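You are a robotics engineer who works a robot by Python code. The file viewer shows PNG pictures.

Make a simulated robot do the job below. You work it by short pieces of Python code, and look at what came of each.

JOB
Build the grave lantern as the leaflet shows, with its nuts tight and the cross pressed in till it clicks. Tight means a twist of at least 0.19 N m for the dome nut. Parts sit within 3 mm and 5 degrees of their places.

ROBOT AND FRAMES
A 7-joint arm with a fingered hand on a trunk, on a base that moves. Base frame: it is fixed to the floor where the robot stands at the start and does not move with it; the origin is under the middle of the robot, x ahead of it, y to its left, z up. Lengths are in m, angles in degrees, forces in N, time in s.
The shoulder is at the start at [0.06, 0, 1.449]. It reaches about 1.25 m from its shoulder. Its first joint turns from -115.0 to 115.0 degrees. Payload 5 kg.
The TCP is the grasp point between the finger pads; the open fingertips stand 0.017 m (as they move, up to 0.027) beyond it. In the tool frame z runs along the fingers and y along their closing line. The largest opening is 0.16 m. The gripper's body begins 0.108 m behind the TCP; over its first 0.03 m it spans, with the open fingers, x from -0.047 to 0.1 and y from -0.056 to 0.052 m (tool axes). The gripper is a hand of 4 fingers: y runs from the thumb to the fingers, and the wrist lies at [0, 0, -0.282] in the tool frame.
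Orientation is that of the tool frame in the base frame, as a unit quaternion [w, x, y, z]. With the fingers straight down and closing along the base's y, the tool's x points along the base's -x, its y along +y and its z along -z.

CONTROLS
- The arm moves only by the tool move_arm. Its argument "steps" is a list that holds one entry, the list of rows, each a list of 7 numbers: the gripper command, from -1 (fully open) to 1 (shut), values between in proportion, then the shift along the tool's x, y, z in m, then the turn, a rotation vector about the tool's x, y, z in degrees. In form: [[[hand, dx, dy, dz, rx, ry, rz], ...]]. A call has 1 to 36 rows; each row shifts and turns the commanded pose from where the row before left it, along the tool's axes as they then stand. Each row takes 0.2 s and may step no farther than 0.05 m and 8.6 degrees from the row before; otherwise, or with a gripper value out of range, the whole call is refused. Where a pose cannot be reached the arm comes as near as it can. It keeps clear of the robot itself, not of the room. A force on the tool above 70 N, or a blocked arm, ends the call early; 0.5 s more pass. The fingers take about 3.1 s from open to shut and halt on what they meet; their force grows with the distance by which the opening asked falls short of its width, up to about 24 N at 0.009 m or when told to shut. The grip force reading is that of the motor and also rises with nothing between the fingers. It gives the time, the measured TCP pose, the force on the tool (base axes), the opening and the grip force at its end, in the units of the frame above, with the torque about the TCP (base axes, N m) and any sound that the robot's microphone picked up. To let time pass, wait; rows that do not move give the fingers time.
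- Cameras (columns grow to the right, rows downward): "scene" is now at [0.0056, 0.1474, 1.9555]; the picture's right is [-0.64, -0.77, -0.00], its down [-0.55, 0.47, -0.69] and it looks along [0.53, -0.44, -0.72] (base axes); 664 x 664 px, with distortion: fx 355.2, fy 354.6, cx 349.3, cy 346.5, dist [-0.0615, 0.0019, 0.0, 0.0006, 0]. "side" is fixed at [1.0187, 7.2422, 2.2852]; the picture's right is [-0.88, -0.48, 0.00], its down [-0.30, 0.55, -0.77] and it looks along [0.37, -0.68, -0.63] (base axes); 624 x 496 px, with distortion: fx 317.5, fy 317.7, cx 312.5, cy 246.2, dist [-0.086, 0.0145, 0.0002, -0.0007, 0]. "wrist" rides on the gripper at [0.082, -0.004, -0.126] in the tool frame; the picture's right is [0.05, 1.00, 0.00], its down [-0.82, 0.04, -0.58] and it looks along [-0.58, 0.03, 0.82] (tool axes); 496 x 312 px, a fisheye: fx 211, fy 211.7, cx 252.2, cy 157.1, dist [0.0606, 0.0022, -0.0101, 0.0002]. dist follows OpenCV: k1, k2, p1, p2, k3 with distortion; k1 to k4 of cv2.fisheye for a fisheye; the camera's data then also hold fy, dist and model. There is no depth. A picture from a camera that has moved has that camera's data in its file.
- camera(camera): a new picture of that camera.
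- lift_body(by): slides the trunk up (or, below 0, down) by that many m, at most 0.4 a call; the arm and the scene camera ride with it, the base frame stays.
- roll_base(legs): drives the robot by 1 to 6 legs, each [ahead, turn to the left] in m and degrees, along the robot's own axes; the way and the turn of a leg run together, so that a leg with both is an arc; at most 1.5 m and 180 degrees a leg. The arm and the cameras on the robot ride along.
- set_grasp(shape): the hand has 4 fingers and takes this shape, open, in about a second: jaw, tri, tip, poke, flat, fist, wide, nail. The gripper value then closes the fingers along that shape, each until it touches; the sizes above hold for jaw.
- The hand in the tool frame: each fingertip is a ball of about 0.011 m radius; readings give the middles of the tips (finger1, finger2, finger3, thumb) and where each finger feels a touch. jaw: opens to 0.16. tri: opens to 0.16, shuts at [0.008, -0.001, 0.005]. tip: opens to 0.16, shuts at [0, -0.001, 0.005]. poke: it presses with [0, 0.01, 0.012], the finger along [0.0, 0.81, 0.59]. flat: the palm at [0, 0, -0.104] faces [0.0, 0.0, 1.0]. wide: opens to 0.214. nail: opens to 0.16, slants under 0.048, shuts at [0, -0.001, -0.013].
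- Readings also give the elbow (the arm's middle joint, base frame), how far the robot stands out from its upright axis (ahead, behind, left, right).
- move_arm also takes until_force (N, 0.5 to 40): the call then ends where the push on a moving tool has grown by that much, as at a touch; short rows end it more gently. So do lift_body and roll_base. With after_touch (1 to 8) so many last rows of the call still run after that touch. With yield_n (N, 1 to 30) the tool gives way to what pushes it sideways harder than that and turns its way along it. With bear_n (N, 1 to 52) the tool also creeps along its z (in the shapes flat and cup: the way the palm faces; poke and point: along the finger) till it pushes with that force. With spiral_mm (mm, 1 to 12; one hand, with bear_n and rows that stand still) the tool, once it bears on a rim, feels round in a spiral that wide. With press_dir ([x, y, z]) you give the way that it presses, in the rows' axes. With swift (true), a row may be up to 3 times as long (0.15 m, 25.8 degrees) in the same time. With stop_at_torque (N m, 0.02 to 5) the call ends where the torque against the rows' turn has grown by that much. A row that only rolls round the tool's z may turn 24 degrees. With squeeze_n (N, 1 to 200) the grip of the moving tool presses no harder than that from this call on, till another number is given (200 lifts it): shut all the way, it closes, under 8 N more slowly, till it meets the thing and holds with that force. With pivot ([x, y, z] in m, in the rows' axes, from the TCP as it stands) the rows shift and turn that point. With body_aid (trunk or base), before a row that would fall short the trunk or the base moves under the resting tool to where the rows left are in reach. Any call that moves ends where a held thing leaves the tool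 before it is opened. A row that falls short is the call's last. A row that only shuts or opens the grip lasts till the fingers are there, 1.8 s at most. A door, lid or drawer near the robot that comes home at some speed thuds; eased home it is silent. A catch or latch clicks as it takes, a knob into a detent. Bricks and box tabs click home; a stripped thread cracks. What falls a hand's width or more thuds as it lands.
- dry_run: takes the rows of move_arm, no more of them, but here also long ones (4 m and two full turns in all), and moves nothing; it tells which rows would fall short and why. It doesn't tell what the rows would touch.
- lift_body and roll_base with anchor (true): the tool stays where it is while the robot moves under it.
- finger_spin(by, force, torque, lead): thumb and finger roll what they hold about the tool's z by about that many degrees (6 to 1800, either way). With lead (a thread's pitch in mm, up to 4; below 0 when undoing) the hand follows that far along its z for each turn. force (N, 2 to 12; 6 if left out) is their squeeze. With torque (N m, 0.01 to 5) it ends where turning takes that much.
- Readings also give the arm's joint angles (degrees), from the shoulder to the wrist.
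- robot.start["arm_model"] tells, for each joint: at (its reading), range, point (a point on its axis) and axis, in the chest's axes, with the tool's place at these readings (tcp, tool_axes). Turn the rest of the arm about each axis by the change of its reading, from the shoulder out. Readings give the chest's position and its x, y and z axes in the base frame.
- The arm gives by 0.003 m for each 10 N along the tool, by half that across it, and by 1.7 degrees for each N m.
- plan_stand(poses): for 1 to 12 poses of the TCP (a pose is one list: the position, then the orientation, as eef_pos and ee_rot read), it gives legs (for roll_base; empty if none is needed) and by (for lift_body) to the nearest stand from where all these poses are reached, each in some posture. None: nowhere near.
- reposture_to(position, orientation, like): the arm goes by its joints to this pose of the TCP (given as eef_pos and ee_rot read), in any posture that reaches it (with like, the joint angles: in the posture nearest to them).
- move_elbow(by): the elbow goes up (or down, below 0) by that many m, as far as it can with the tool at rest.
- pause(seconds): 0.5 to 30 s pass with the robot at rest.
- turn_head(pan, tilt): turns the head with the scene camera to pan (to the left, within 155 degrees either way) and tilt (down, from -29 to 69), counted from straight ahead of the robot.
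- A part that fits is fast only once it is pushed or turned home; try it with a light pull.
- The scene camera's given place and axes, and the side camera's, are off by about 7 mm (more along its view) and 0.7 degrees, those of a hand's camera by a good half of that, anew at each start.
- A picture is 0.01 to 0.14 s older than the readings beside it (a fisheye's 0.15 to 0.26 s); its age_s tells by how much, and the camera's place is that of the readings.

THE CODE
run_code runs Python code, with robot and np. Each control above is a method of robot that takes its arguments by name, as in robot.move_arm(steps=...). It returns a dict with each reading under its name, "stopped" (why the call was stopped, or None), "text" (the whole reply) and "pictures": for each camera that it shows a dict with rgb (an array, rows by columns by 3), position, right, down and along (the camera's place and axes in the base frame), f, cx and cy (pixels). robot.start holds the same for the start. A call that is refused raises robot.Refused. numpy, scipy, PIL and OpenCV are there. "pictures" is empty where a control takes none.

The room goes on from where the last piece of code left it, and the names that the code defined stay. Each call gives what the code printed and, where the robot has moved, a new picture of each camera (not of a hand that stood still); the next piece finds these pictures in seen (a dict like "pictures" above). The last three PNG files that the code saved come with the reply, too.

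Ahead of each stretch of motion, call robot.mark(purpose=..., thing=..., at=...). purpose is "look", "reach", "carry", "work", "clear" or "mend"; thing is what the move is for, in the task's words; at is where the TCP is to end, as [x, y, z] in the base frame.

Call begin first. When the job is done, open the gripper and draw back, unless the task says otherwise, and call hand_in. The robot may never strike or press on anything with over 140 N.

Request:
begin()

```text
The code runs in /workdir/runs/start0.
time_s: 0.0
eef_pos: [0.0054, -0.7093, 1.0403]
ee_rot: [0.0, 0.001, 1.0, 0.001]
contact_force: [-0.6, -0.2, 0.0]
moment: [0.05, 0.03, -0.02]
width: 0.1599
gripper_force: 0.0
shape: jaw
fingertips: [[0.0303, 0.0903, 0.0072], [0.0, 0.0899, 0.0071], [-0.0304, 0.0902, 0.0077], [0.0001, -0.0919, 0.0041]]
joint angles: [75.9, 59.5, -26.6, 93.1, 39.6, 37.2, 146.5]
elbow: [0.1567, -0.4394, 1.6696]
trunk travel left (down, up): [-0.804, 0.186]
robot x, y, heading: [0.0006, 0.0, 0.4]
stands out: [0.31, 0.31, 0.35, 0.818]
chest position: [0.0, 0.0, 1.4489]
chest axes: [[1.0, 0.0, 0.0], [0.0, 1.0, 0.0003], [0.0, -0.0003, 1.0]]
head pan, tilt: [-40.1, 46.4]
at 0 s; pictures: scene, wrist, side
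```

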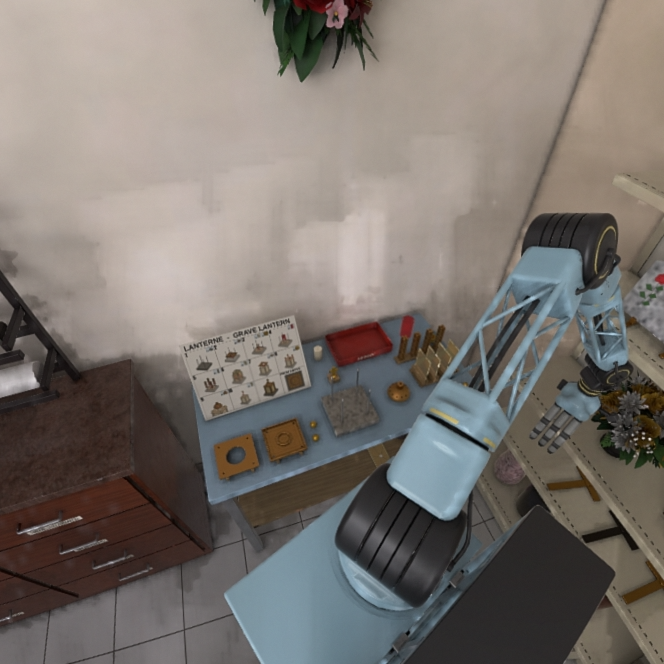

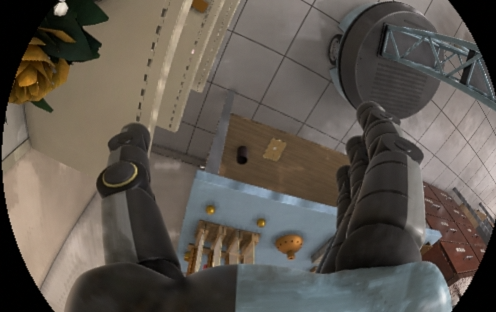

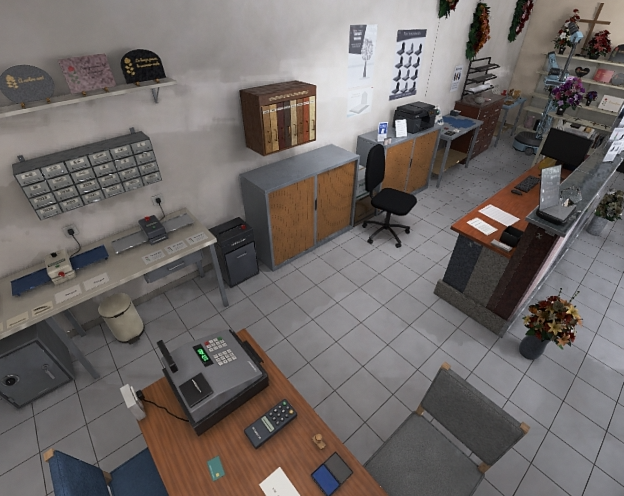

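```python
import numpy as np, cv2, json
from PIL import Image
s=robot.start
for k,v in s.items():
    if k not in('pictures','text'): print(k,v)
for k,p in s['pictures'].items():
    print(k,{a:b for a,b in p.items() if a!='rgb'})
im=Image.fromarray(s['pictures']['scene']['rgb'])
im.crop((170,290,480,510)).resize((1550,1100),Image.LANCZOS).save('a.png')
im.crop((175,305,325,425)).resize((1500,1200),Image.BICUBIC).save('b.png')
```

```text
stopped None
time_s 0.0
eef_pos [0.0054, -0.7093, 1.0403]
ee_rot [0.0, 0.001, 1.0, 0.001]
contact_force [-0.6, -0.2, 0.0]
moment [0.05, 0.03, -0.02]
width 0.1599
gripper_force 0.0
shape jaw
fingertips [[0.0303, 0.0903, 0.0072], [0.0, 0.0899, 0.0071], [-0.0304, 0.0902, 0.0077], [0.0001, -0.0919, 0.0041]]
joint angles [75.9, 59.5, -26.6, 93.1, 39.6, 37.2, 146.5]
elbow [0.1567, -0.4394, 1.6696]
trunk travel left (down, up) [-0.804, 0.186]
robot x, y, heading [0.0006, 0.0, 0.4]
stands out [0.31, 0.31, 0.35, 0.818]
chest position [0.0, 0.0, 1.4489]
chest axes [[1.0, 0.0, 0.0], [0.0, 1.0, 0.0003], [0.0, -0.0003, 1.0]]
head pan, tilt [-40.1, 46.4]
arm_model {'at': [75.86, 59.47, -26.57, 93.14, 39.6, 37.15, 146.47], 'range': [[-112.0, 112.0], [-18.0, 155.0], [-147.0, 147.0], [2.0, 147.0], [-164.0, 164.0], [-115.0, 115.0], [-172.0, 172.0]], 'point': [[0.06, 0.0004, -0.0999], [0.06, 0.0004, 0.0001], [0.0915, -0.1247, 0.0762], [0.1511, -0.4403, 0.2205], [0.1102, -0.5518, 0.1231], [0.0055, -0.7096, -0.1267], [0.0055, -0.7096, -0.1967]], 'axis': [[0.0, -0.0003, -1.0], [0.9697, 0.2443, -0.0001], [0.2104, -0.8352, 0.5082], [0.9228, -0.002, -0.3853], [-0.3339, -0.5034, -0.7969], [0.8336, -0.5523, -0.0004], [-0.0004, 0.0001, -1.0]], 'slides': [False, False, False, False, False, False, False], 'tcp': [0.0054, -0.7095, -0.4084], 'tool_axes': [[-1.0, -0.0001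, 0.0004], [-0.0001, 1.0, 0.0001], [-0.0004, 0.0001, -1.0]]}
scene {'position': array([0.0056, 0.1474, 1.9555]), 'right': array([-6.44e-01, -7.65e-01, -2.00e-04]), 'down': array([-0.5541,  0.4667, -0.6893]), 'along': array([ 0.5274, -0.4438, -0.7244]), 'f': 355.2, 'cx': 349.3, 'cy': 346.5, 'fy': 354.6, 'dist': array([-0.0615,  0.0019,  0.    ,  0.0006,  0.    ]), 'model': 'radial', 'age_s': 0.037}
wrist {'position': array([-0.0759, -0.7139,  1.1662]), 'right': array([-0.0508,  0.9988,  0.0012]), 'down': array([0.816 , 0.0407, 0.5766]), 'along': array([ 0.5758,  0.0303, -0.8171]), 'f': 211.0, 'cx': 252.2, 'cy': 157.1, 'fy': 211.7, 'dist': array([ 0.0606,  0.0022, -0.0101,  0.0002]), 'model': 'fisheye', 'age_s': 0.226}
side {'position': array([1.0187, 7.2422, 2.2852]), 'right': array([-0.8779, -0.4788,  0.    ]), 'down': array([-0.3027,  0.5549, -0.7749]), 'along': array([ 0.371 , -0.6803, -0.6321]), 'f': 317.5, 'cx': 312.5, 'cy': 246.2, 'fy': 317.7, 'dist': array([-0.086 ,  0.0145,  0.0002, -0.0007,  0.    ]), 'model': 'radial', 'age_s': 0.026}
at 0 s; pictures: a.png, b.png
```

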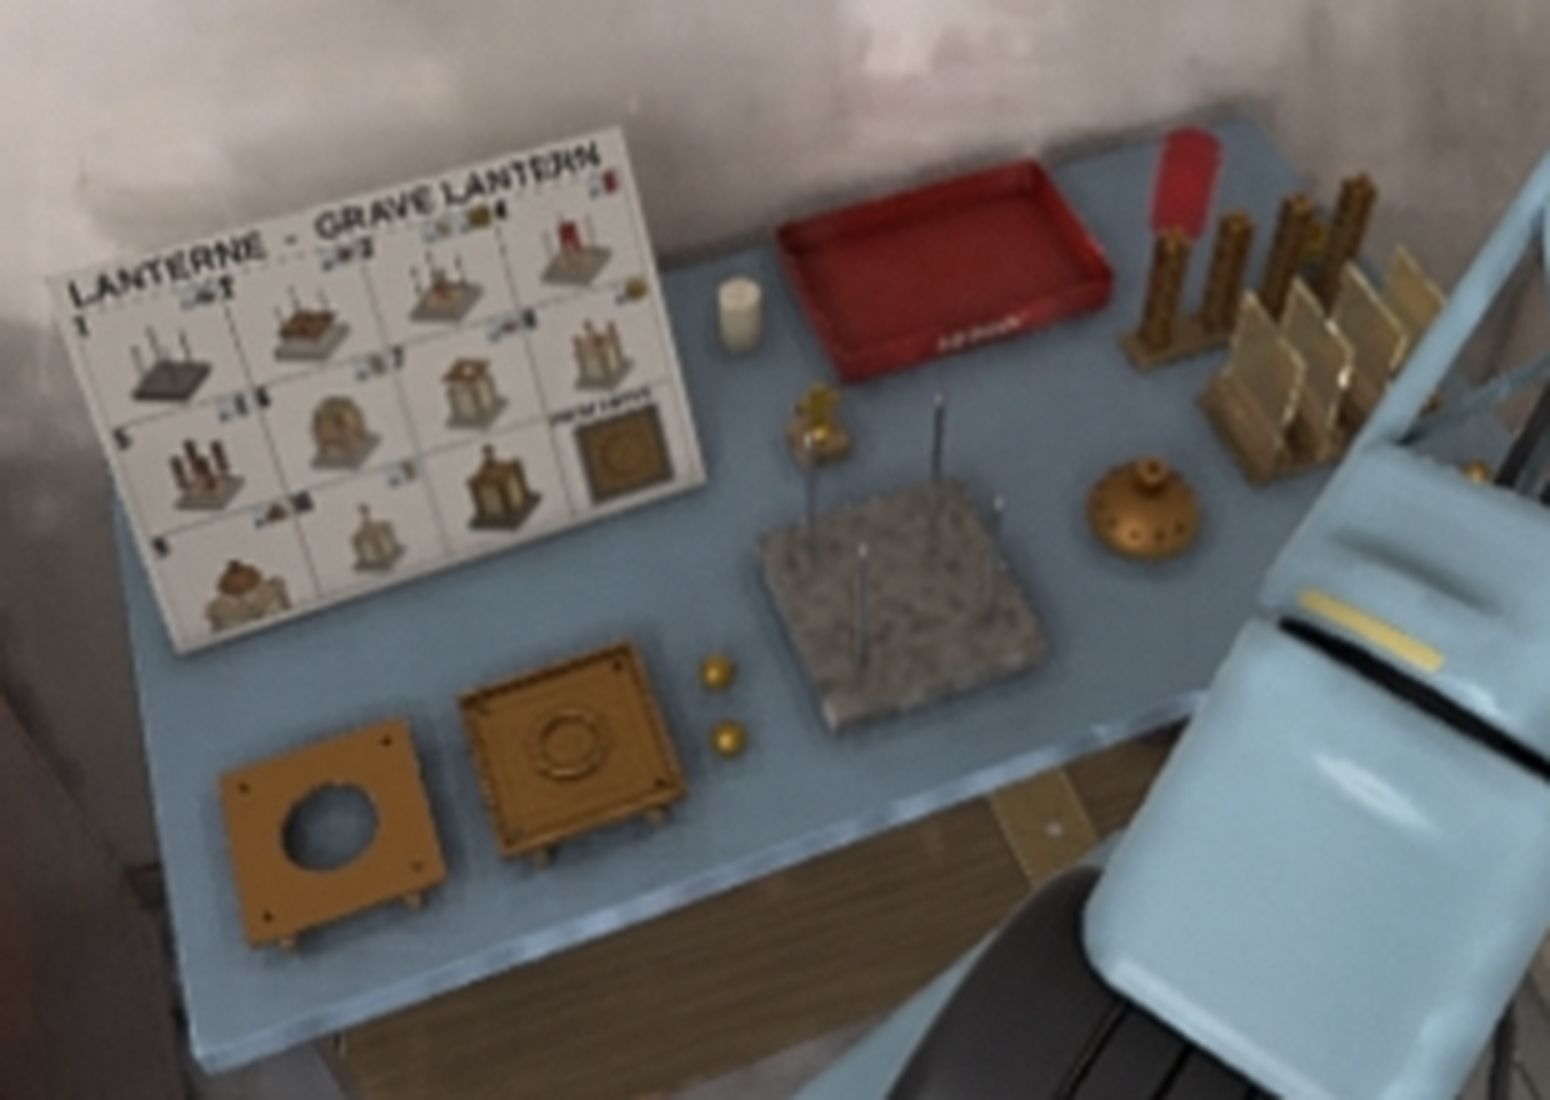

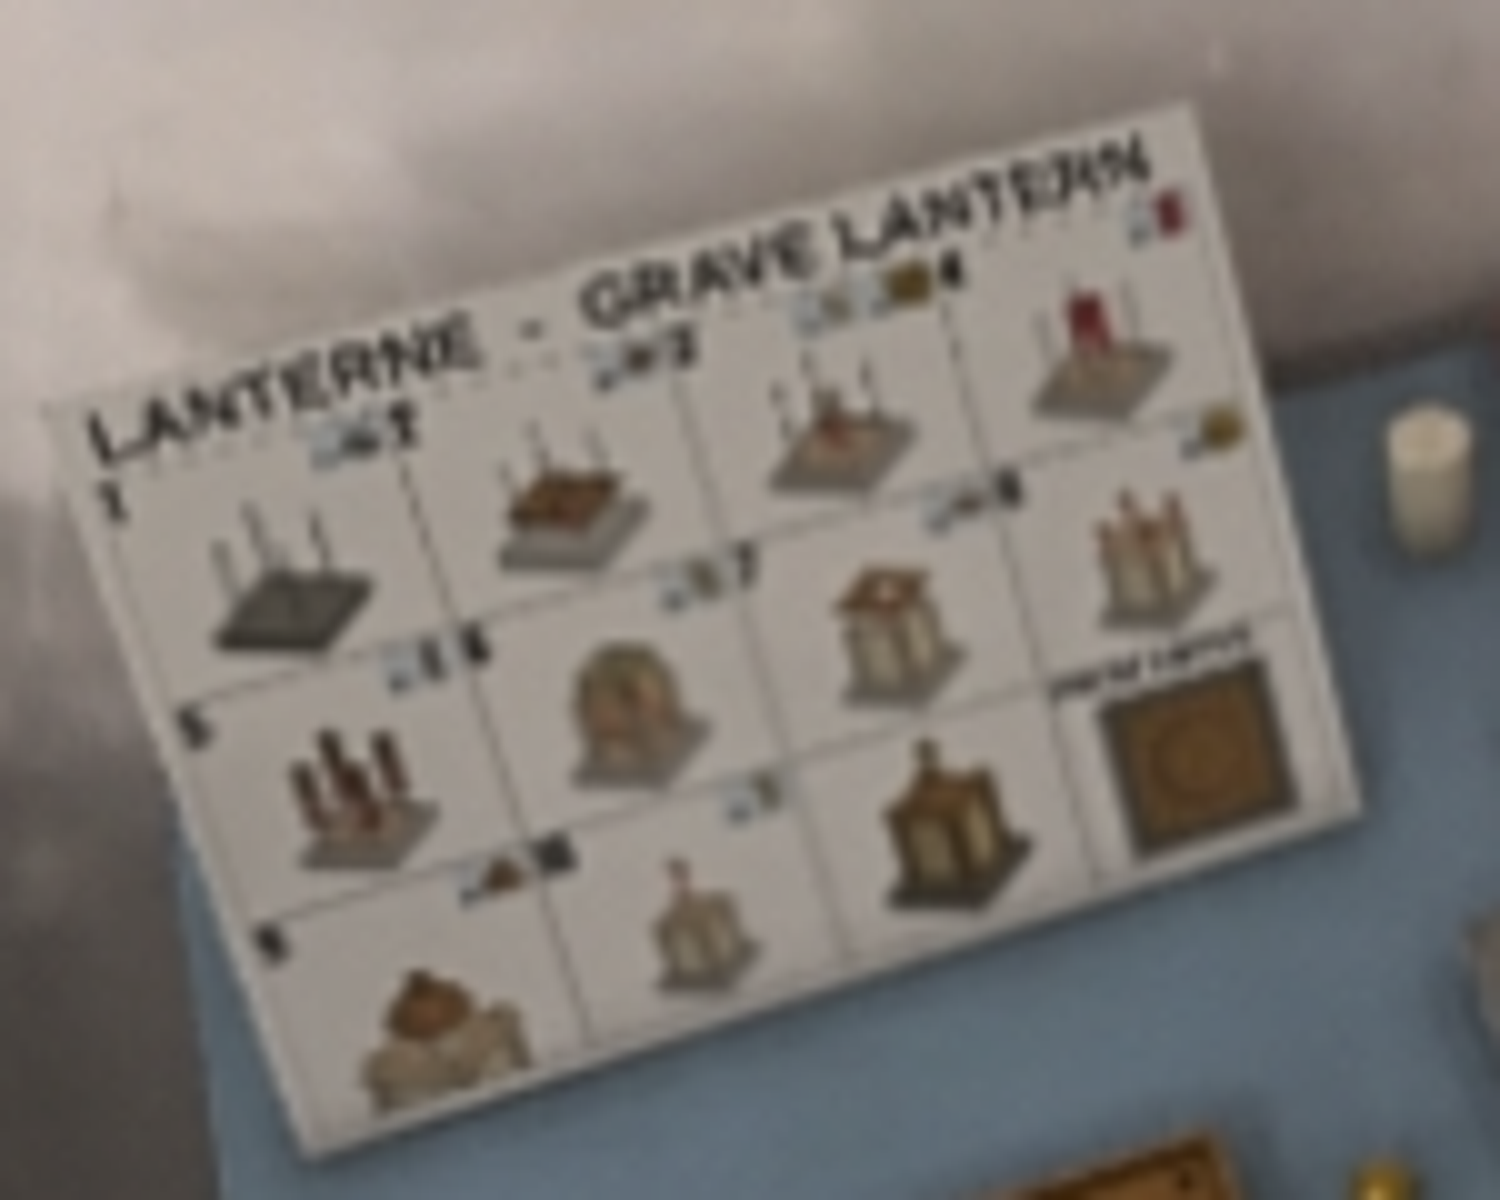

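```python
from scipy.spatial.transform import Rotation as Rot
from scipy.optimize import least_squares
np.set_printoptions(precision=4,suppress=True,linewidth=160)
def camR(p):
    R=np.stack([p['right'],p['down'],p['along']],1).astype(float)
    u,_,vt=np.linalg.svd(R); return u@vt
def K(p): return np.array([[p['f'],0,p['cx']],[0,p['fy'],p['cy']],[0,0,1.]])
def ray(p,uv):
    uv=np.array(uv,float).reshape(-1,1,2)
    if p['model']=='fisheye': n=cv2.fisheye.undistortPoints(uv,K(p),np.array(p['dist'],float))
    else: n=cv2.undistortPointsIter(uv,K(p),np.array(p['dist'],float),None,None,(3,50,1e-9))
    n=n.reshape(-1,2); d=np.c_[n,np.ones(len(n))]@camR(p).T
    d/=np.linalg.norm(d,axis=1)[:,None]
    return d
def proj(p,X):
    X=np.array(X,float).reshape(-1,3); c=(X-p['position'])@camR(p)
    if p['model']=='fisheye':
        r=np.hypot(c[:,0],c[:,1])+1e-12; th=np.arctan2(r,c[:,2]); k=p['dist']
        td=th*(1+k[0]*th**2+k[1]*th**4+k[2]*th**6+k[3]*th**8)
        return np.c_[p['f']*td*c[:,0]/r+p['cx'],p['fy']*td*c[:,1]/r+p['cy']]
    x=c[:,0]/c[:,2]; y=c[:,1]/c[:,2]; r2=x*x+y*y; k=p['dist']
    g=1+k[0]*r2+k[1]*r2**2+k[4]*r2**3
    xd=x*g+2*k[2]*x*y+k[3]*(r2+2*x*x); yd=y*g+k[2]*(r2+2*y*y)+2*k[3]*x*y
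    return np.c_[p['f']*xd+p['cx'],p['fy']*yd+p['cy']]
def onz(p,uv,z):
    d=ray(p,uv); t=(z-p['position'][2])/d[:,2]; return p['position']+d*t[:,None]
def tri(obs):
    A=np.zeros((3,3));b=np.zeros(3)
    for p,uv in obs:
        d=ray(p,uv)[0]; M=np.eye(3)-np.outer(d,d); A+=M;b+=M@p['position']
    X=np.linalg.solve(A,b)
    return X,[np.round(proj(p,X)[0]-uv,1) for p,uv in obs]
def crop(p,box,sc,name,grid=True,pts=None,gam=1.0):
    x0,y0,x1,y1=box
    a=p['rgb'][y0:y1,x0:x1]
    if gam!=1: a=(255*(a/255.)**gam).astype(np.uint8)
    a=cv2.resize(a,None,fx=sc,fy=sc,interpolation=cv2.INTER_CUBIC).copy()
    if grid:
        st=10 if sc>=5 else 20
        for x in range((x0//st+1)*st,x1,st):
            X=int((x-x0+.5)*sc); cv2.line(a,(X,0),(X,8),(255,255,0),1); cv2.putText(a,str(x),(X-12,20),0,.4,(255,255,0),1)
        for y in range((y0//st+1)*st,y1,st):
            Y=int((y-y0+.5)*sc); cv2.line(a,(0,Y),(8,Y),(255,255,0),1); cv2.putText(a,str(y),(10,Y+4),0,.4,(255,255,0),1)
    if pts is not None:
        for u,v in np.array(pts).reshape(-1,2):
            cv2.circle(a,(int((u-x0+.5)*sc),int((v-y0+.5)*sc)),2,(0,255,0),-1)
    Image.fromarray(a).save(name)
S0=s['pictures']['scene'];W0=s['pictures']['wrist']
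crop(W0,(160,160,360,280),7,'a.png')
print(tri([(S0,(170+1150/5-.5,290+468/5-.5)),(W0,(291,256))]))
print(tri([(S0,(170+1478/5-.5,290+470/5-.5)),(W0,(261,222.5))]))
print(tri([(S0,(170+1478/5-.5,290+470/5-.5)),(W0,(210.5,210))]))
```

```text
(array([ 0.5371, -0.5593,  0.8364]), [array([-0.1,  0.5]), array([-0.4,  0.5])])
(array([ 0.3308, -0.6893,  0.8858]), [array([-0.5,  7.5]), array([-7.2, 10. ])])
(array([ 0.3871, -0.8082,  0.7767]), [array([ 0. , -0.1]), array([ 0.1, -0.1])])
at 0 s; pictures: a.png
```

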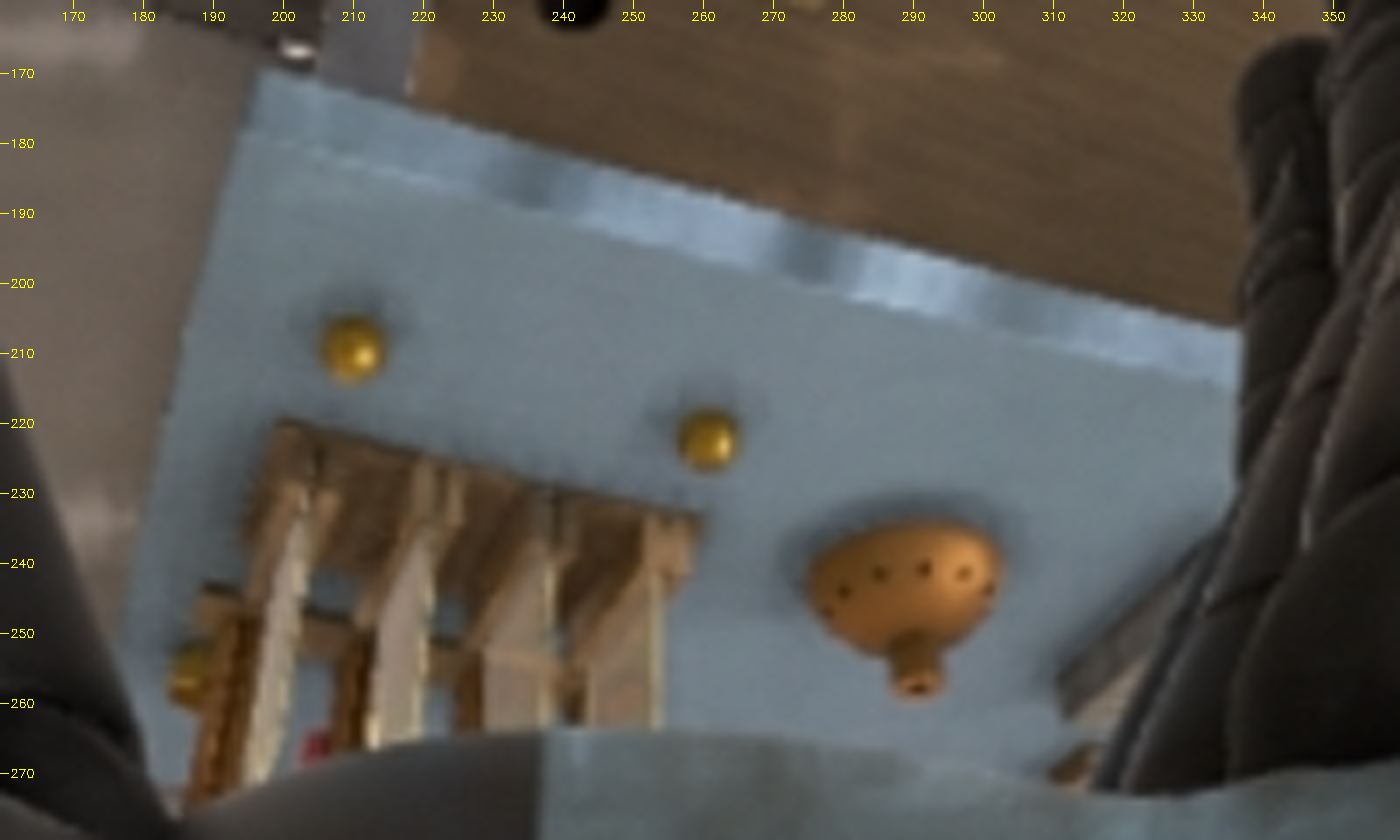

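```python
def c5(x,y): return (170+x/5-.5,290+y/5-.5)
zt=0.765
for n,uv,z in [('tab FL',c5(205,1060),zt),('tab BR',c5(1245,115),zt),('tabfront',c5(1200,692),zt),('leaf BL',c5(180,655),zt),('leaf BR',c5(705,480),zt),('stoneFL',c5(830,712),zt+.02),('stoneFR',c5(1048,640),zt+.02),('stoneBL',c5(757,540),zt+.02),('stoneBR',c5(958,478),zt+.02),
  ('nut1',c5(715,672),zt+.012),('nut2',c5(728,738),zt+.012),('base',c5(570,745),zt+.025),('top',c5(330,826),zt+.025),('candle',c5(740,345),zt),('cross',c5(818,440),zt+.01),('glass',c5(1178,228),zt),('tray',c5(945,275),zt)]:
    print(n,onz(S0,uv,z)[0])
print(onz(W0,[(194,179),(336,214),(177,250)],zt))
def topview(p,z,x0,x1,y0,y1,res,name=None):
    xs=np.arange(x1,x0,-res); ys=np.arange(y1,y0,-res)
    X,Y=np.meshgrid(xs,ys,indexing='ij')
    uv=proj(p,np.c_[X.ravel(),Y.ravel(),np.full(X.size,z)]).astype(np.float32)
    a=cv2.remap(p['rgb'],uv[:,0].reshape(X.shape),uv[:,1].reshape(X.shape),cv2.INTER_CUBIC)
    if name:
        b=a.copy(); st=0.1 if (x1-x0)>0.5 else (0.02 if (x1-x0)>0.12 else 0.01)
        for x in np.arange(np.ceil(x0/st)*st,x1,st):
            r=int(round((x1-x)/res)); cv2.line(b,(0,r),(10,r),(255,255,0),1); cv2.putText(b,'%.2f'%x,(12,r+4),0,.4,(255,255,0),1)
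        for y in np.arange(np.ceil(y0/st)*st,y1,st):
            c=int(round((y1-y)/res)); cv2.line(b,(c,0),(c,10),(255,255,0),1); cv2.putText(b,'%.2f'%y,(c-18,22),0,.4,(255,255,0),1)
        Image.fromarray(b).save(name)
    return a
topview(S0,zt,-0.2,1.3,-1.3,0.5,0.0013,'a.png');
topview(S0,0,-0.6,1.6,-1.6,0.8,0.002,'b.png');
```

```text
tab FL [0.625 0.229 0.765]
tab BR [ 0.8284 -1.0067  0.765 ]
tabfront [ 0.3963 -0.4811  0.765 ]
leaf BL [0.9285 0.1049 0.765 ]
leaf BR [ 0.8041 -0.3118  0.765 ]
stoneFL [ 0.5555 -0.2482  0.785 ]
stoneFR [ 0.4967 -0.4148  0.785 ]
stoneBL [ 0.7149 -0.3006  0.785 ]
stoneBR [ 0.658  -0.4651  0.785 ]
nut1 [ 0.6424 -0.2053  0.777 ]
nut2 [ 0.5907 -0.1794  0.777 ]
base [ 0.6536 -0.0836  0.79  ]
top [0.7084 0.0837 0.79  ]
candle [ 0.9073 -0.4249  0.765 ]
cross [ 0.7703 -0.4063  0.775 ]
glass [ 0.7582 -0.8344  0.765 ]
tray [ 0.8546 -0.6229  0.765 ]
[[ 0.283  -0.8452  0.765 ]
 [ 0.4099 -0.4271  0.765 ]
 [ 0.6584 -0.9669  0.765 ]]
at 0 s; pictures: a.png, b.png
```

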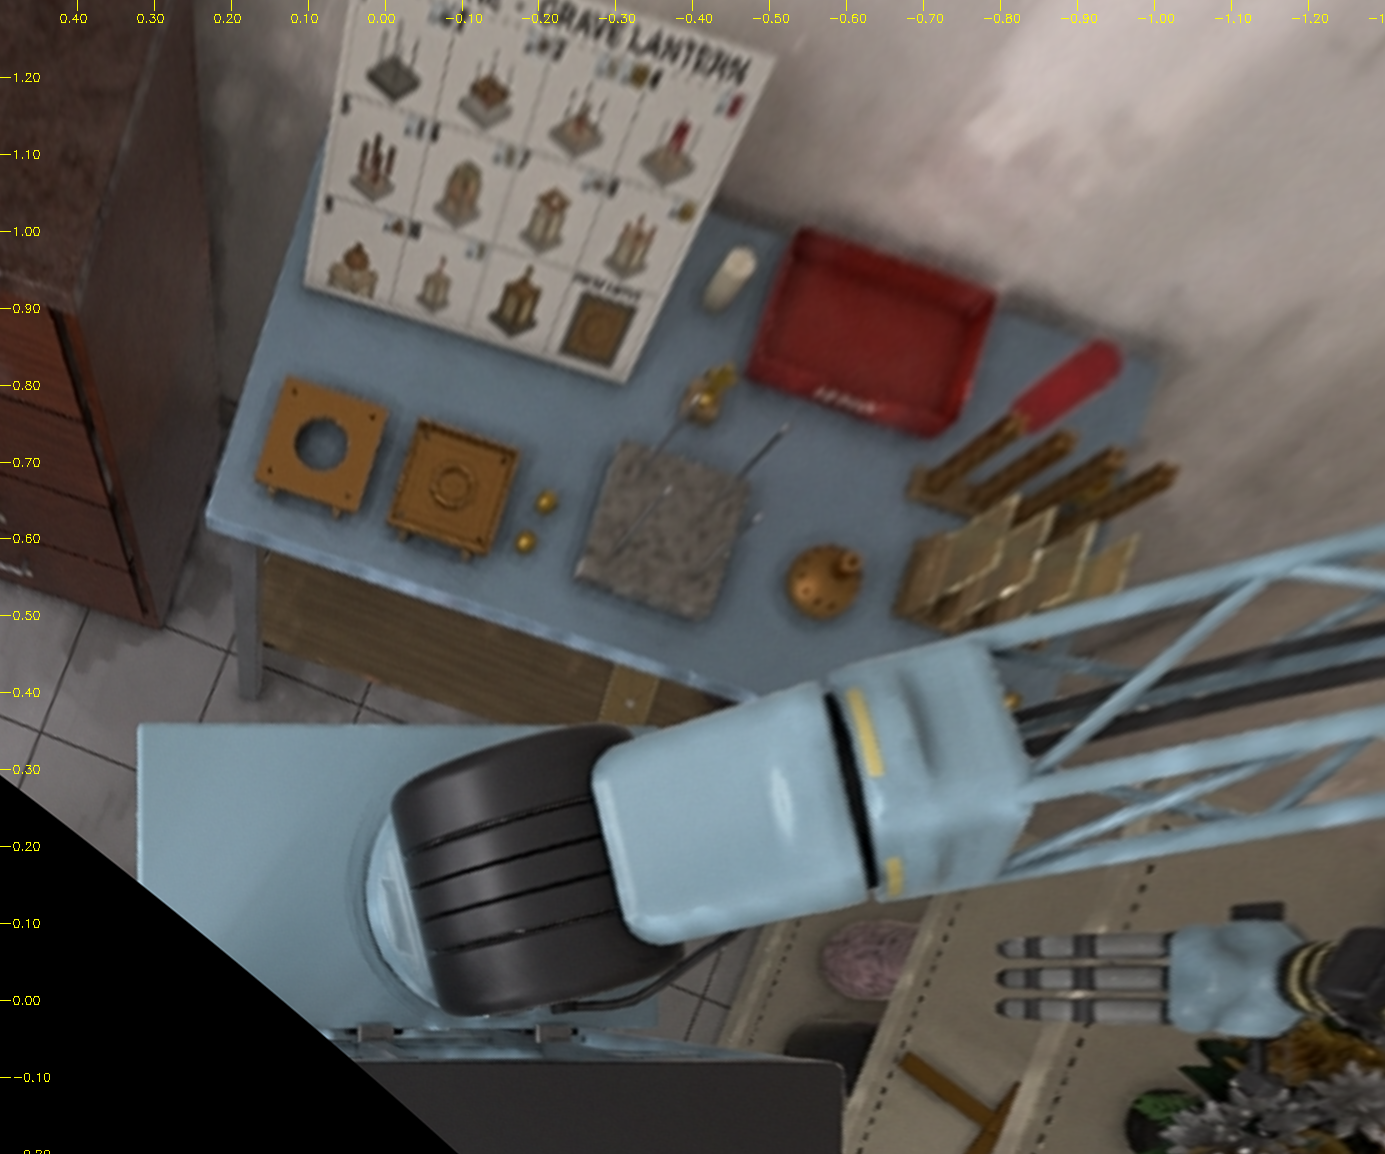

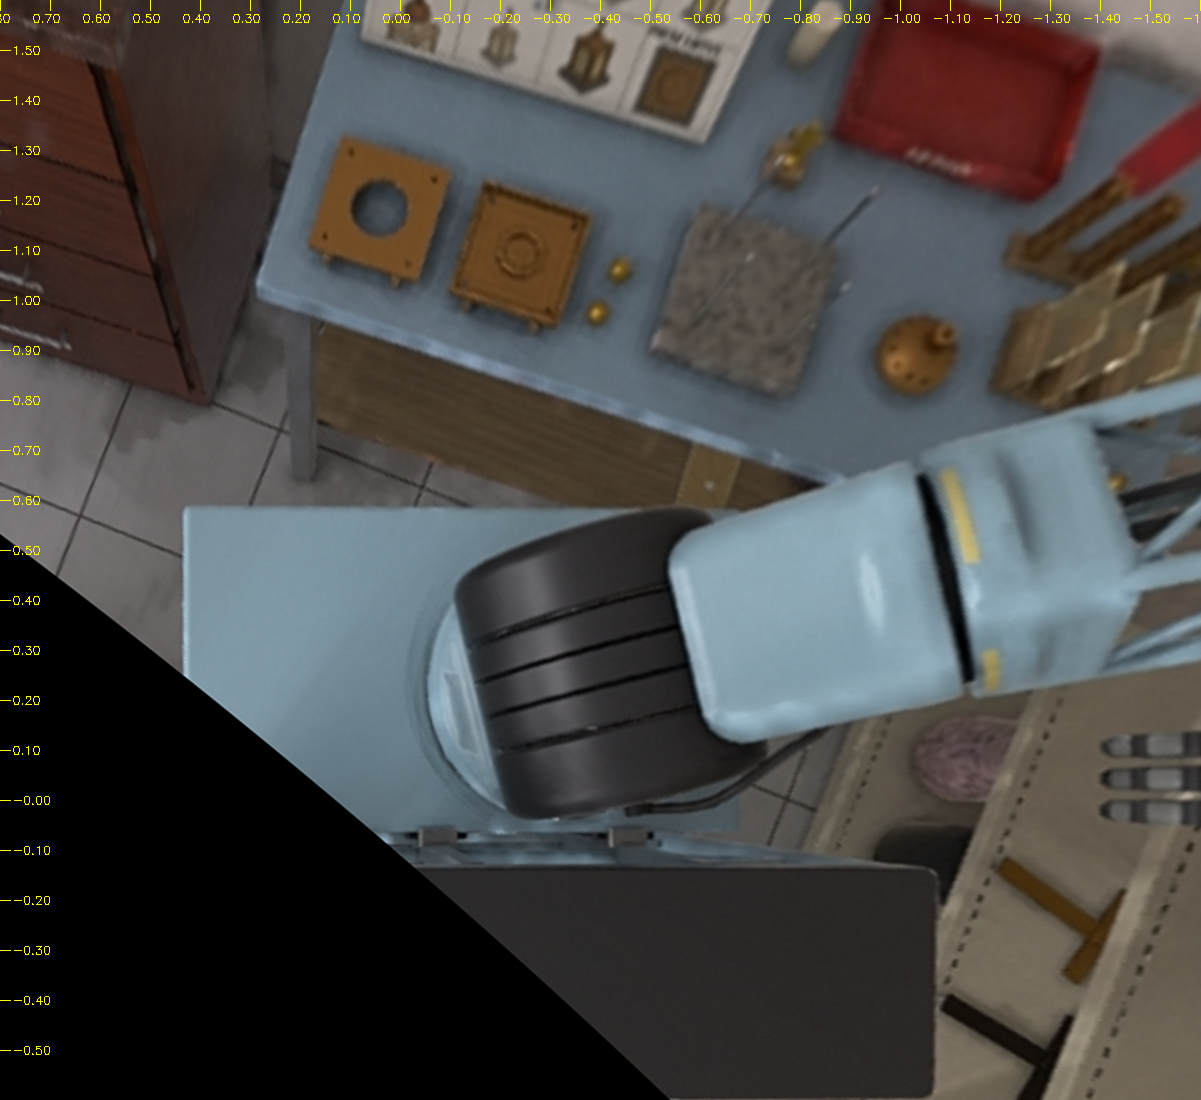

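```python
AM=s['arm_model']
Q0=np.array(AM['at']); RNG=np.array(AM['range']); PT=np.array(AM['point']); AX=np.array(AM['axis']); AX/=np.linalg.norm(AX,axis=1)[:,None]
def fk(q):
    R=np.eye(3);t=np.zeros(3);pts=[]
    for i in range(7):
        pts.append(R@PT[i]+t)
        Ri=Rot.from_rotvec(AX[i]*np.radians(q[i]-Q0[i])).as_matrix()
        t=t+R@(PT[i]-Ri@PT[i]); R=R@Ri
    return R@np.array(AM['tcp'])+t, R@np.array(AM['tool_axes']).T, np.array(pts)
for q in ([0,50,0,90,0,40,0],[0,50,0,90,0,40,90],[0,0,0,0,0,0,0]):
    p,R,pts=fk(q); print(q,p,'\n',R.round(2),pts[3],pts[5])
RD=np.diag([-1.,1,-1])
def Rz(a): return Rot.from_euler('z',a,degrees=True).as_matrix()
def Ry(a): return Rot.from_euler('y',a,degrees=True).as_matrix()
def Rx(a): return Rot.from_euler('x',a,degrees=True).as_matrix()
def down(yaw,pitch=0,roll=0): # pitch>0: fingers lean toward -x tool (away from the camera side)
    return Rz(yaw)@Ry(-pitch)@Rx(roll)@RD
def q2R(q): return Rot.from_quat([q[1],q[2],q[3],q[0]]).as_matrix()
def R2q(R):
    x,y,z,w=Rot.from_matrix(R).as_quat(); return [float(w),float(x),float(y),float(z)]
ST={'r':s,'g':-1.0}
LOG=[]
def pose():
    r=ST['r']; return np.array(r['eef_pos'],float),q2R(r['ee_rot'])
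def ang(Ra,Rb): return np.degrees(Rot.from_matrix(Ra.T@Rb).magnitude())
def to_rows(P,Rs,G,p0,R0):
    rows=[]
    for p,R,g in zip(P,Rs,G):
        d=R0.T@(p-p0); r=np.degrees(Rot.from_matrix(R0.T@R).as_rotvec())
        rows.append([float(np.clip(g,-1,1))]+[float(x) for x in d]+[float(x) for x in r]); p0,R0=p,R
    return rows
def plan(wps,v=0.2,w=38,g=None,blend=0.05,acc=0.45,start=None,gspan=(0,1),vend=None):
    """wps: list of (pos,R). Smooth, corner-rounded path, sampled in 0.2 s rows."""
    p0,R0=start if start is not None else pose()
    ps=[p0]+[np.array(a,float) for a,b in wps]; Rs=[R0]
    for a,b in wps: Rs.append(Rs[-1] if b is None else b)
    Lr=v/w
    L=[max(np.linalg.norm(ps[i+1]-ps[i]),ang(Rs[i],Rs[i+1])*Lr,1e-6) for i in range(len(wps))]
    cum=np.r_[0,np.cumsum(L)]
    def lin(u):
        i=min(max(np.searchsorted(cum,u)-1,0),len(L)-1); f=(u-cum[i])/L[i]
        return ps[i]+f*(ps[i+1]-ps[i]), Rs[i]@Rot.from_rotvec(f*Rot.from_matrix(Rs[i].T@Rs[i+1]).as_rotvec()).as_matrix()
    bl=[0]+[min(blend if np.isscalar(blend) else blend[i-1],L[i-1]*(0.5 if i>1 else 0.9),L[i]*(0.5 if i<len(L)-1 else 0.9)) for i in range(1,len(L))]
    def mix(A,B,f): return A[0]+f*(B[0]-A[0]), A[1]@Rot.from_rotvec(f*Rot.from_matrix(A[1].T@B[1]).as_rotvec()).as_matrix()
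    def at(u):
        for i in range(1,len(L)):
            b=bl[i]
            if b>0 and abs(u-cum[i])<b:
                f=(u-cum[i]+b)/(2*b); A=lin(cum[i]-b);C=(ps[i],Rs[i]);B=lin(cum[i]+b)
                return mix(mix(A,C,f),mix(C,B,f),f)
        return lin(u)
    T=cum[-1]; uu=np.linspace(0,T,600); um=(uu[1:]+uu[:-1])/2
    vv=np.minimum(v,np.minimum(np.sqrt(2*acc*um),np.sqrt(2*acc*0.6*(T-um))))
    tt=np.r_[0,np.cumsum(np.diff(uu)/vv)]; n=max(1,int(np.ceil(tt[-1]/0.2)))
    us=np.interp(np.arange(1,n+1)/n*tt[-1],tt,uu)
    out=[at(u) for u in us]
    g0=ST['g']; g1=g0 if g is None else g
    G=[g0+(g1-g0)*np.clip(((i+1)/n-gspan[0])/(gspan[1]-gspan[0]),0,1) for i in range(n)]
    return to_rows([o[0] for o in out],[o[1] for o in out],G,p0,R0)
def show(r):
    p=np.array(r['eef_pos']);R=q2R(r['ee_rot']); e=Rot.from_matrix(R@RD).as_euler('ZYX',degrees=True)
    print('t',r['time_s'],'p',p,'yaw/pitch/roll',(e*[1,-1,1]).round(2),'F',r['contact_force'],'M',r['moment'],'w',r['width'],'gf',r['gripper_force'],'q',r['joint angles'],'STOP' if r['stopped'] else '',r['stopped'] or '')
    known=('time_s','eef_pos','ee_rot','contact_force','moment','width','gripper_force','shape','fingertips','joint angles','elbow','trunk travel','robot x','stands out','chest','head pan')
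    for l in r['text'].split('\n'):
        if l.strip() and not l.startswith(known): print('   |',l)
def took(r,quiet=False):
    ST['r']=r; LOG.append({k:v for k,v in r.items() if k!='pictures'})
    if not quiet: show(r)
    return r
def run(rows,quiet=False,**kw):
    for i in range(0,len(rows),36):
        r=took(robot.move_arm(steps=[rows[i:i+36]],**kw),quiet); ST['g']=rows[i:i+36][-1][0]
        if r['stopped']: break
    return r
def dry(rows):
    print(robot.dry_run(steps=[rows[:36]])['text'])
PHI=-17.6
def T2B(n,t,z): return Rz(PHI)@np.array([n,t,z])
def B2T(p): return np.array(p)@Rz(PHI)
rows=plan([([0.3,-0.66,1.09],down(PHI)),([0.47,-0.36,1.09],down(PHI)),([0.68,-0.08,1.05],down(PHI,30))])
print(len(rows)); dry(rows)
```

```text
[0, 50, 0, 90, 0, 40, 0] [ 0.7996  0.0003 -0.3192] 
 [[ 0.  1. -0.]
 [ 1. -0. -0.]
 [-0. -0. -1.]] [0.4703 0.0005 0.2879] [ 0.7995  0.0003 -0.0375]
[0, 50, 0, 90, 0, 40, 90] [ 0.7995  0.0002 -0.3192] 
 [[ 1. -0. -0.]
 [-0. -1. -0.]
 [-0.  0. -1.]] [0.4703 0.0005 0.2879] [ 0.7995  0.0003 -0.0375]
[0, 0, 0, 0, 0, 0, 0] [0.0601 0.0007 1.2419] 
 [[ 0. -1.  0.]
 [ 1.  0.  0.]
 [-0.  0.  1.]] [0.1033 0.0006 0.4993] [0.0601 0.0006 0.9602]
28
would fall short: row 15, 16, 17, 18 (row 15: joint 7 at its end (1 is at the shoulder); short by 0.025 m and 0.0 degrees; another posture of the arm reaches the last pose; with body_aid the robot looks for a place from which the rows are in reach)
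fingertips at the last pose, as now bent (base frame): [[0.685, 0.014, 1.028], [0.709, 0.006, 1.043], [0.734, -0.002, 1.058], [0.653, -0.167, 1.046]]
at 0 s; pictures: scene, wrist, side
```

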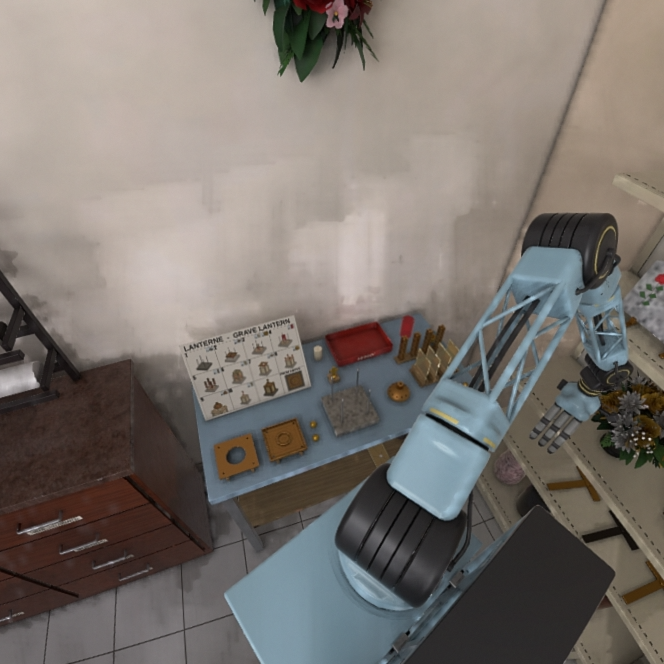

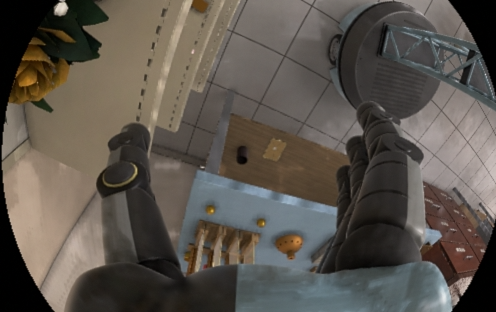

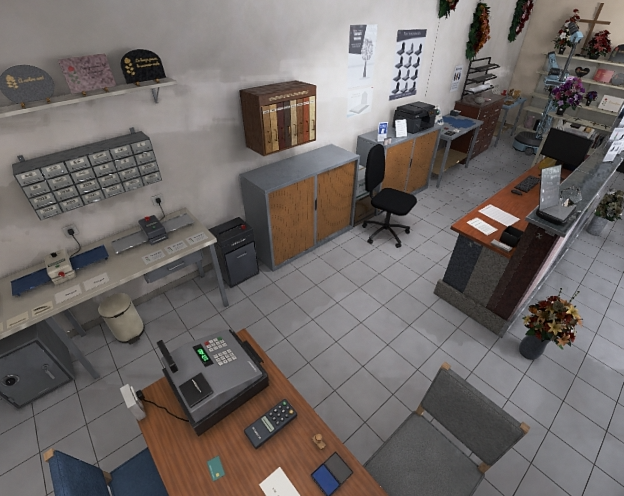

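```python
def simlegs(legs,x=0,y=0,h=0.4):
    for a,t in legs:
        th=np.radians(t); c=a if abs(th)<1e-6 else a*2*np.sin(th/2)/th
        x+=c*np.cos(np.radians(h)+th/2); y+=c*np.sin(np.radians(h)+th/2); h+=t
    return B2T([x,y,0]),h
legs=[[0.0,-62],[0.2,0],[0,42]]
print(simlegs(legs))
robot.mark(purpose='reach',thing='stand at the table with the lantern parts',at=[0.005,-0.709,1.04])
r=took(robot.roll_base(legs=legs,anchor=True)); print(r['robot x, y, heading'],r['elbow'])
if not r['stopped']:
    r=took(robot.lift_body(by=-0.18,anchor=True)); print(r['chest position'],r['elbow'])
```

```text
(array([ 0.1439, -0.1389,  0.    ]), -19.6)
t 19.8 p [ 0.0041 -0.709   1.0398] yaw/pitch/roll [-0.23 -0.    0.11] F [0.6, -0.1, 0.4] M [-0.04, -0.01, 0.0] w 0.1599 gf 0.0 q [75.9, 46.9, -11.0, 121.4, 33.6, 14.6, 133.3]  
[0.0932, -0.1811, -20.6] [0.0991, -0.591, 1.7609]
t 23.0 p [ 0.0033 -0.709   1.0395] yaw/pitch/roll [-0.23 -0.    0.11] F [0.7, 0.0, -0.3] M [-0.03, 0.02, -0.02] w 0.1599 gf 0.2 q [63.3, 28.8, -26.2, 123.2, 23.1, 32.7, 143.1]  
[0.0934, -0.1773, 1.2702] [0.1578, -0.4739, 1.6894]
at 23 s; pictures: scene, wrist, side
```

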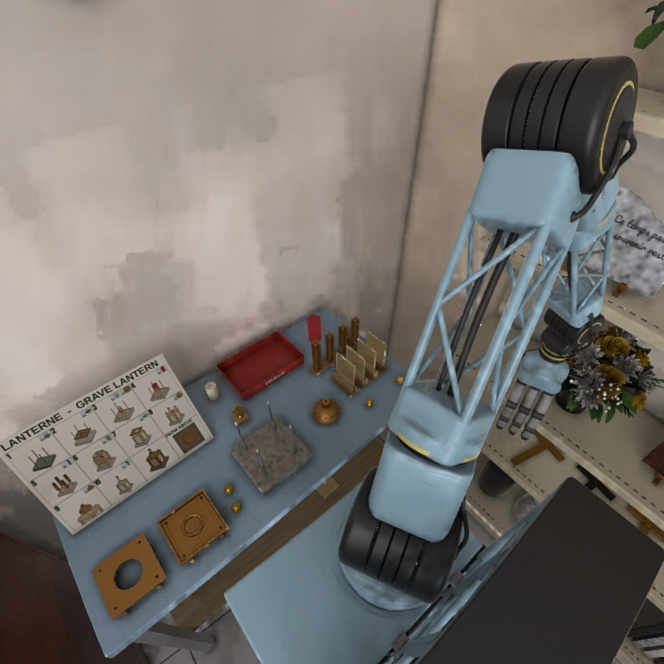

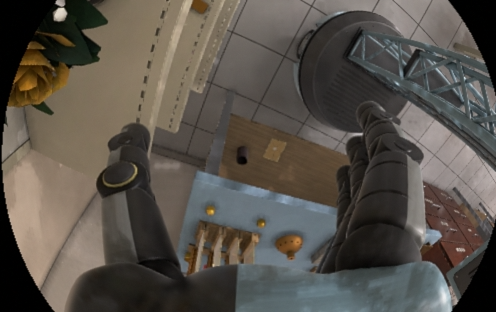

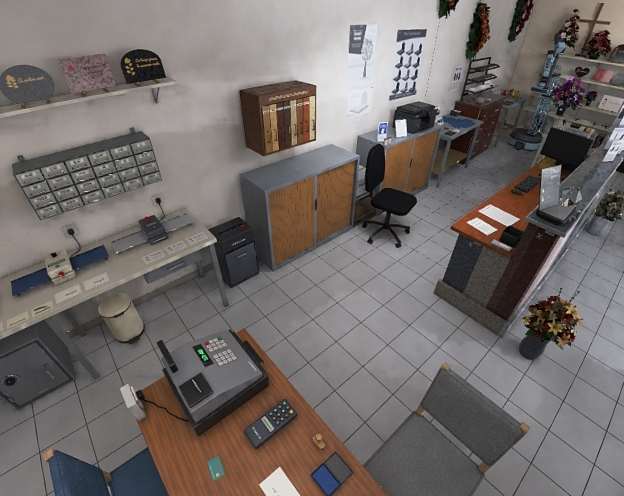

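```python
import pickle,os
PICS={}
def keep(name,cam='wrist',fresh=False):
    p=(robot.camera(camera=cam)['pictures'][cam] if fresh else seen[cam]); p=dict(p)
    p['tp'],p['tR']=pose(); p['tips']=ST['r']['fingertips']
    PICS[name]=p; return p
S1=keep('S1','scene'); W1=keep('W1')
print({a:b for a,b in S1.items() if a!='rgb'})
crop(S1,(0,345,220,540),7,'a.png')
crop(S1,(195,300,415,500),7,'b.png')
crop(S1,(80,470,260,630),8,'c.png')
```

```text
{'position': array([ 0.1503, -0.0416,  1.7762]), 'right': array([-0.8722, -0.4891, -0.0001]), 'down': array([-0.3542,  0.6318, -0.6894]), 'along': array([ 0.3373, -0.6013, -0.7244]), 'f': 355.2, 'cx': 349.3, 'cy': 346.5, 'fy': 354.6, 'dist': array([-0.0615,  0.0019,  0.    ,  0.0006,  0.    ]), 'model': 'radial', 'age_s': 0.017, 'tp': array([ 0.0033, -0.709 ,  1.0395]), 'tR': array([[-1.   ,  0.004,  0.   ],
       [ 0.004,  1.   ,  0.002],
       [ 0.   ,  0.002, -1.   ]]), 'tips': [[0.03, 0.0898, 0.0055], [0.0, 0.0904, 0.0059], [-0.0298, 0.0898, 0.006], [0.0001, -0.0919, 0.0041]]}
at 23 s; pictures: a.png, b.png, c.png
```

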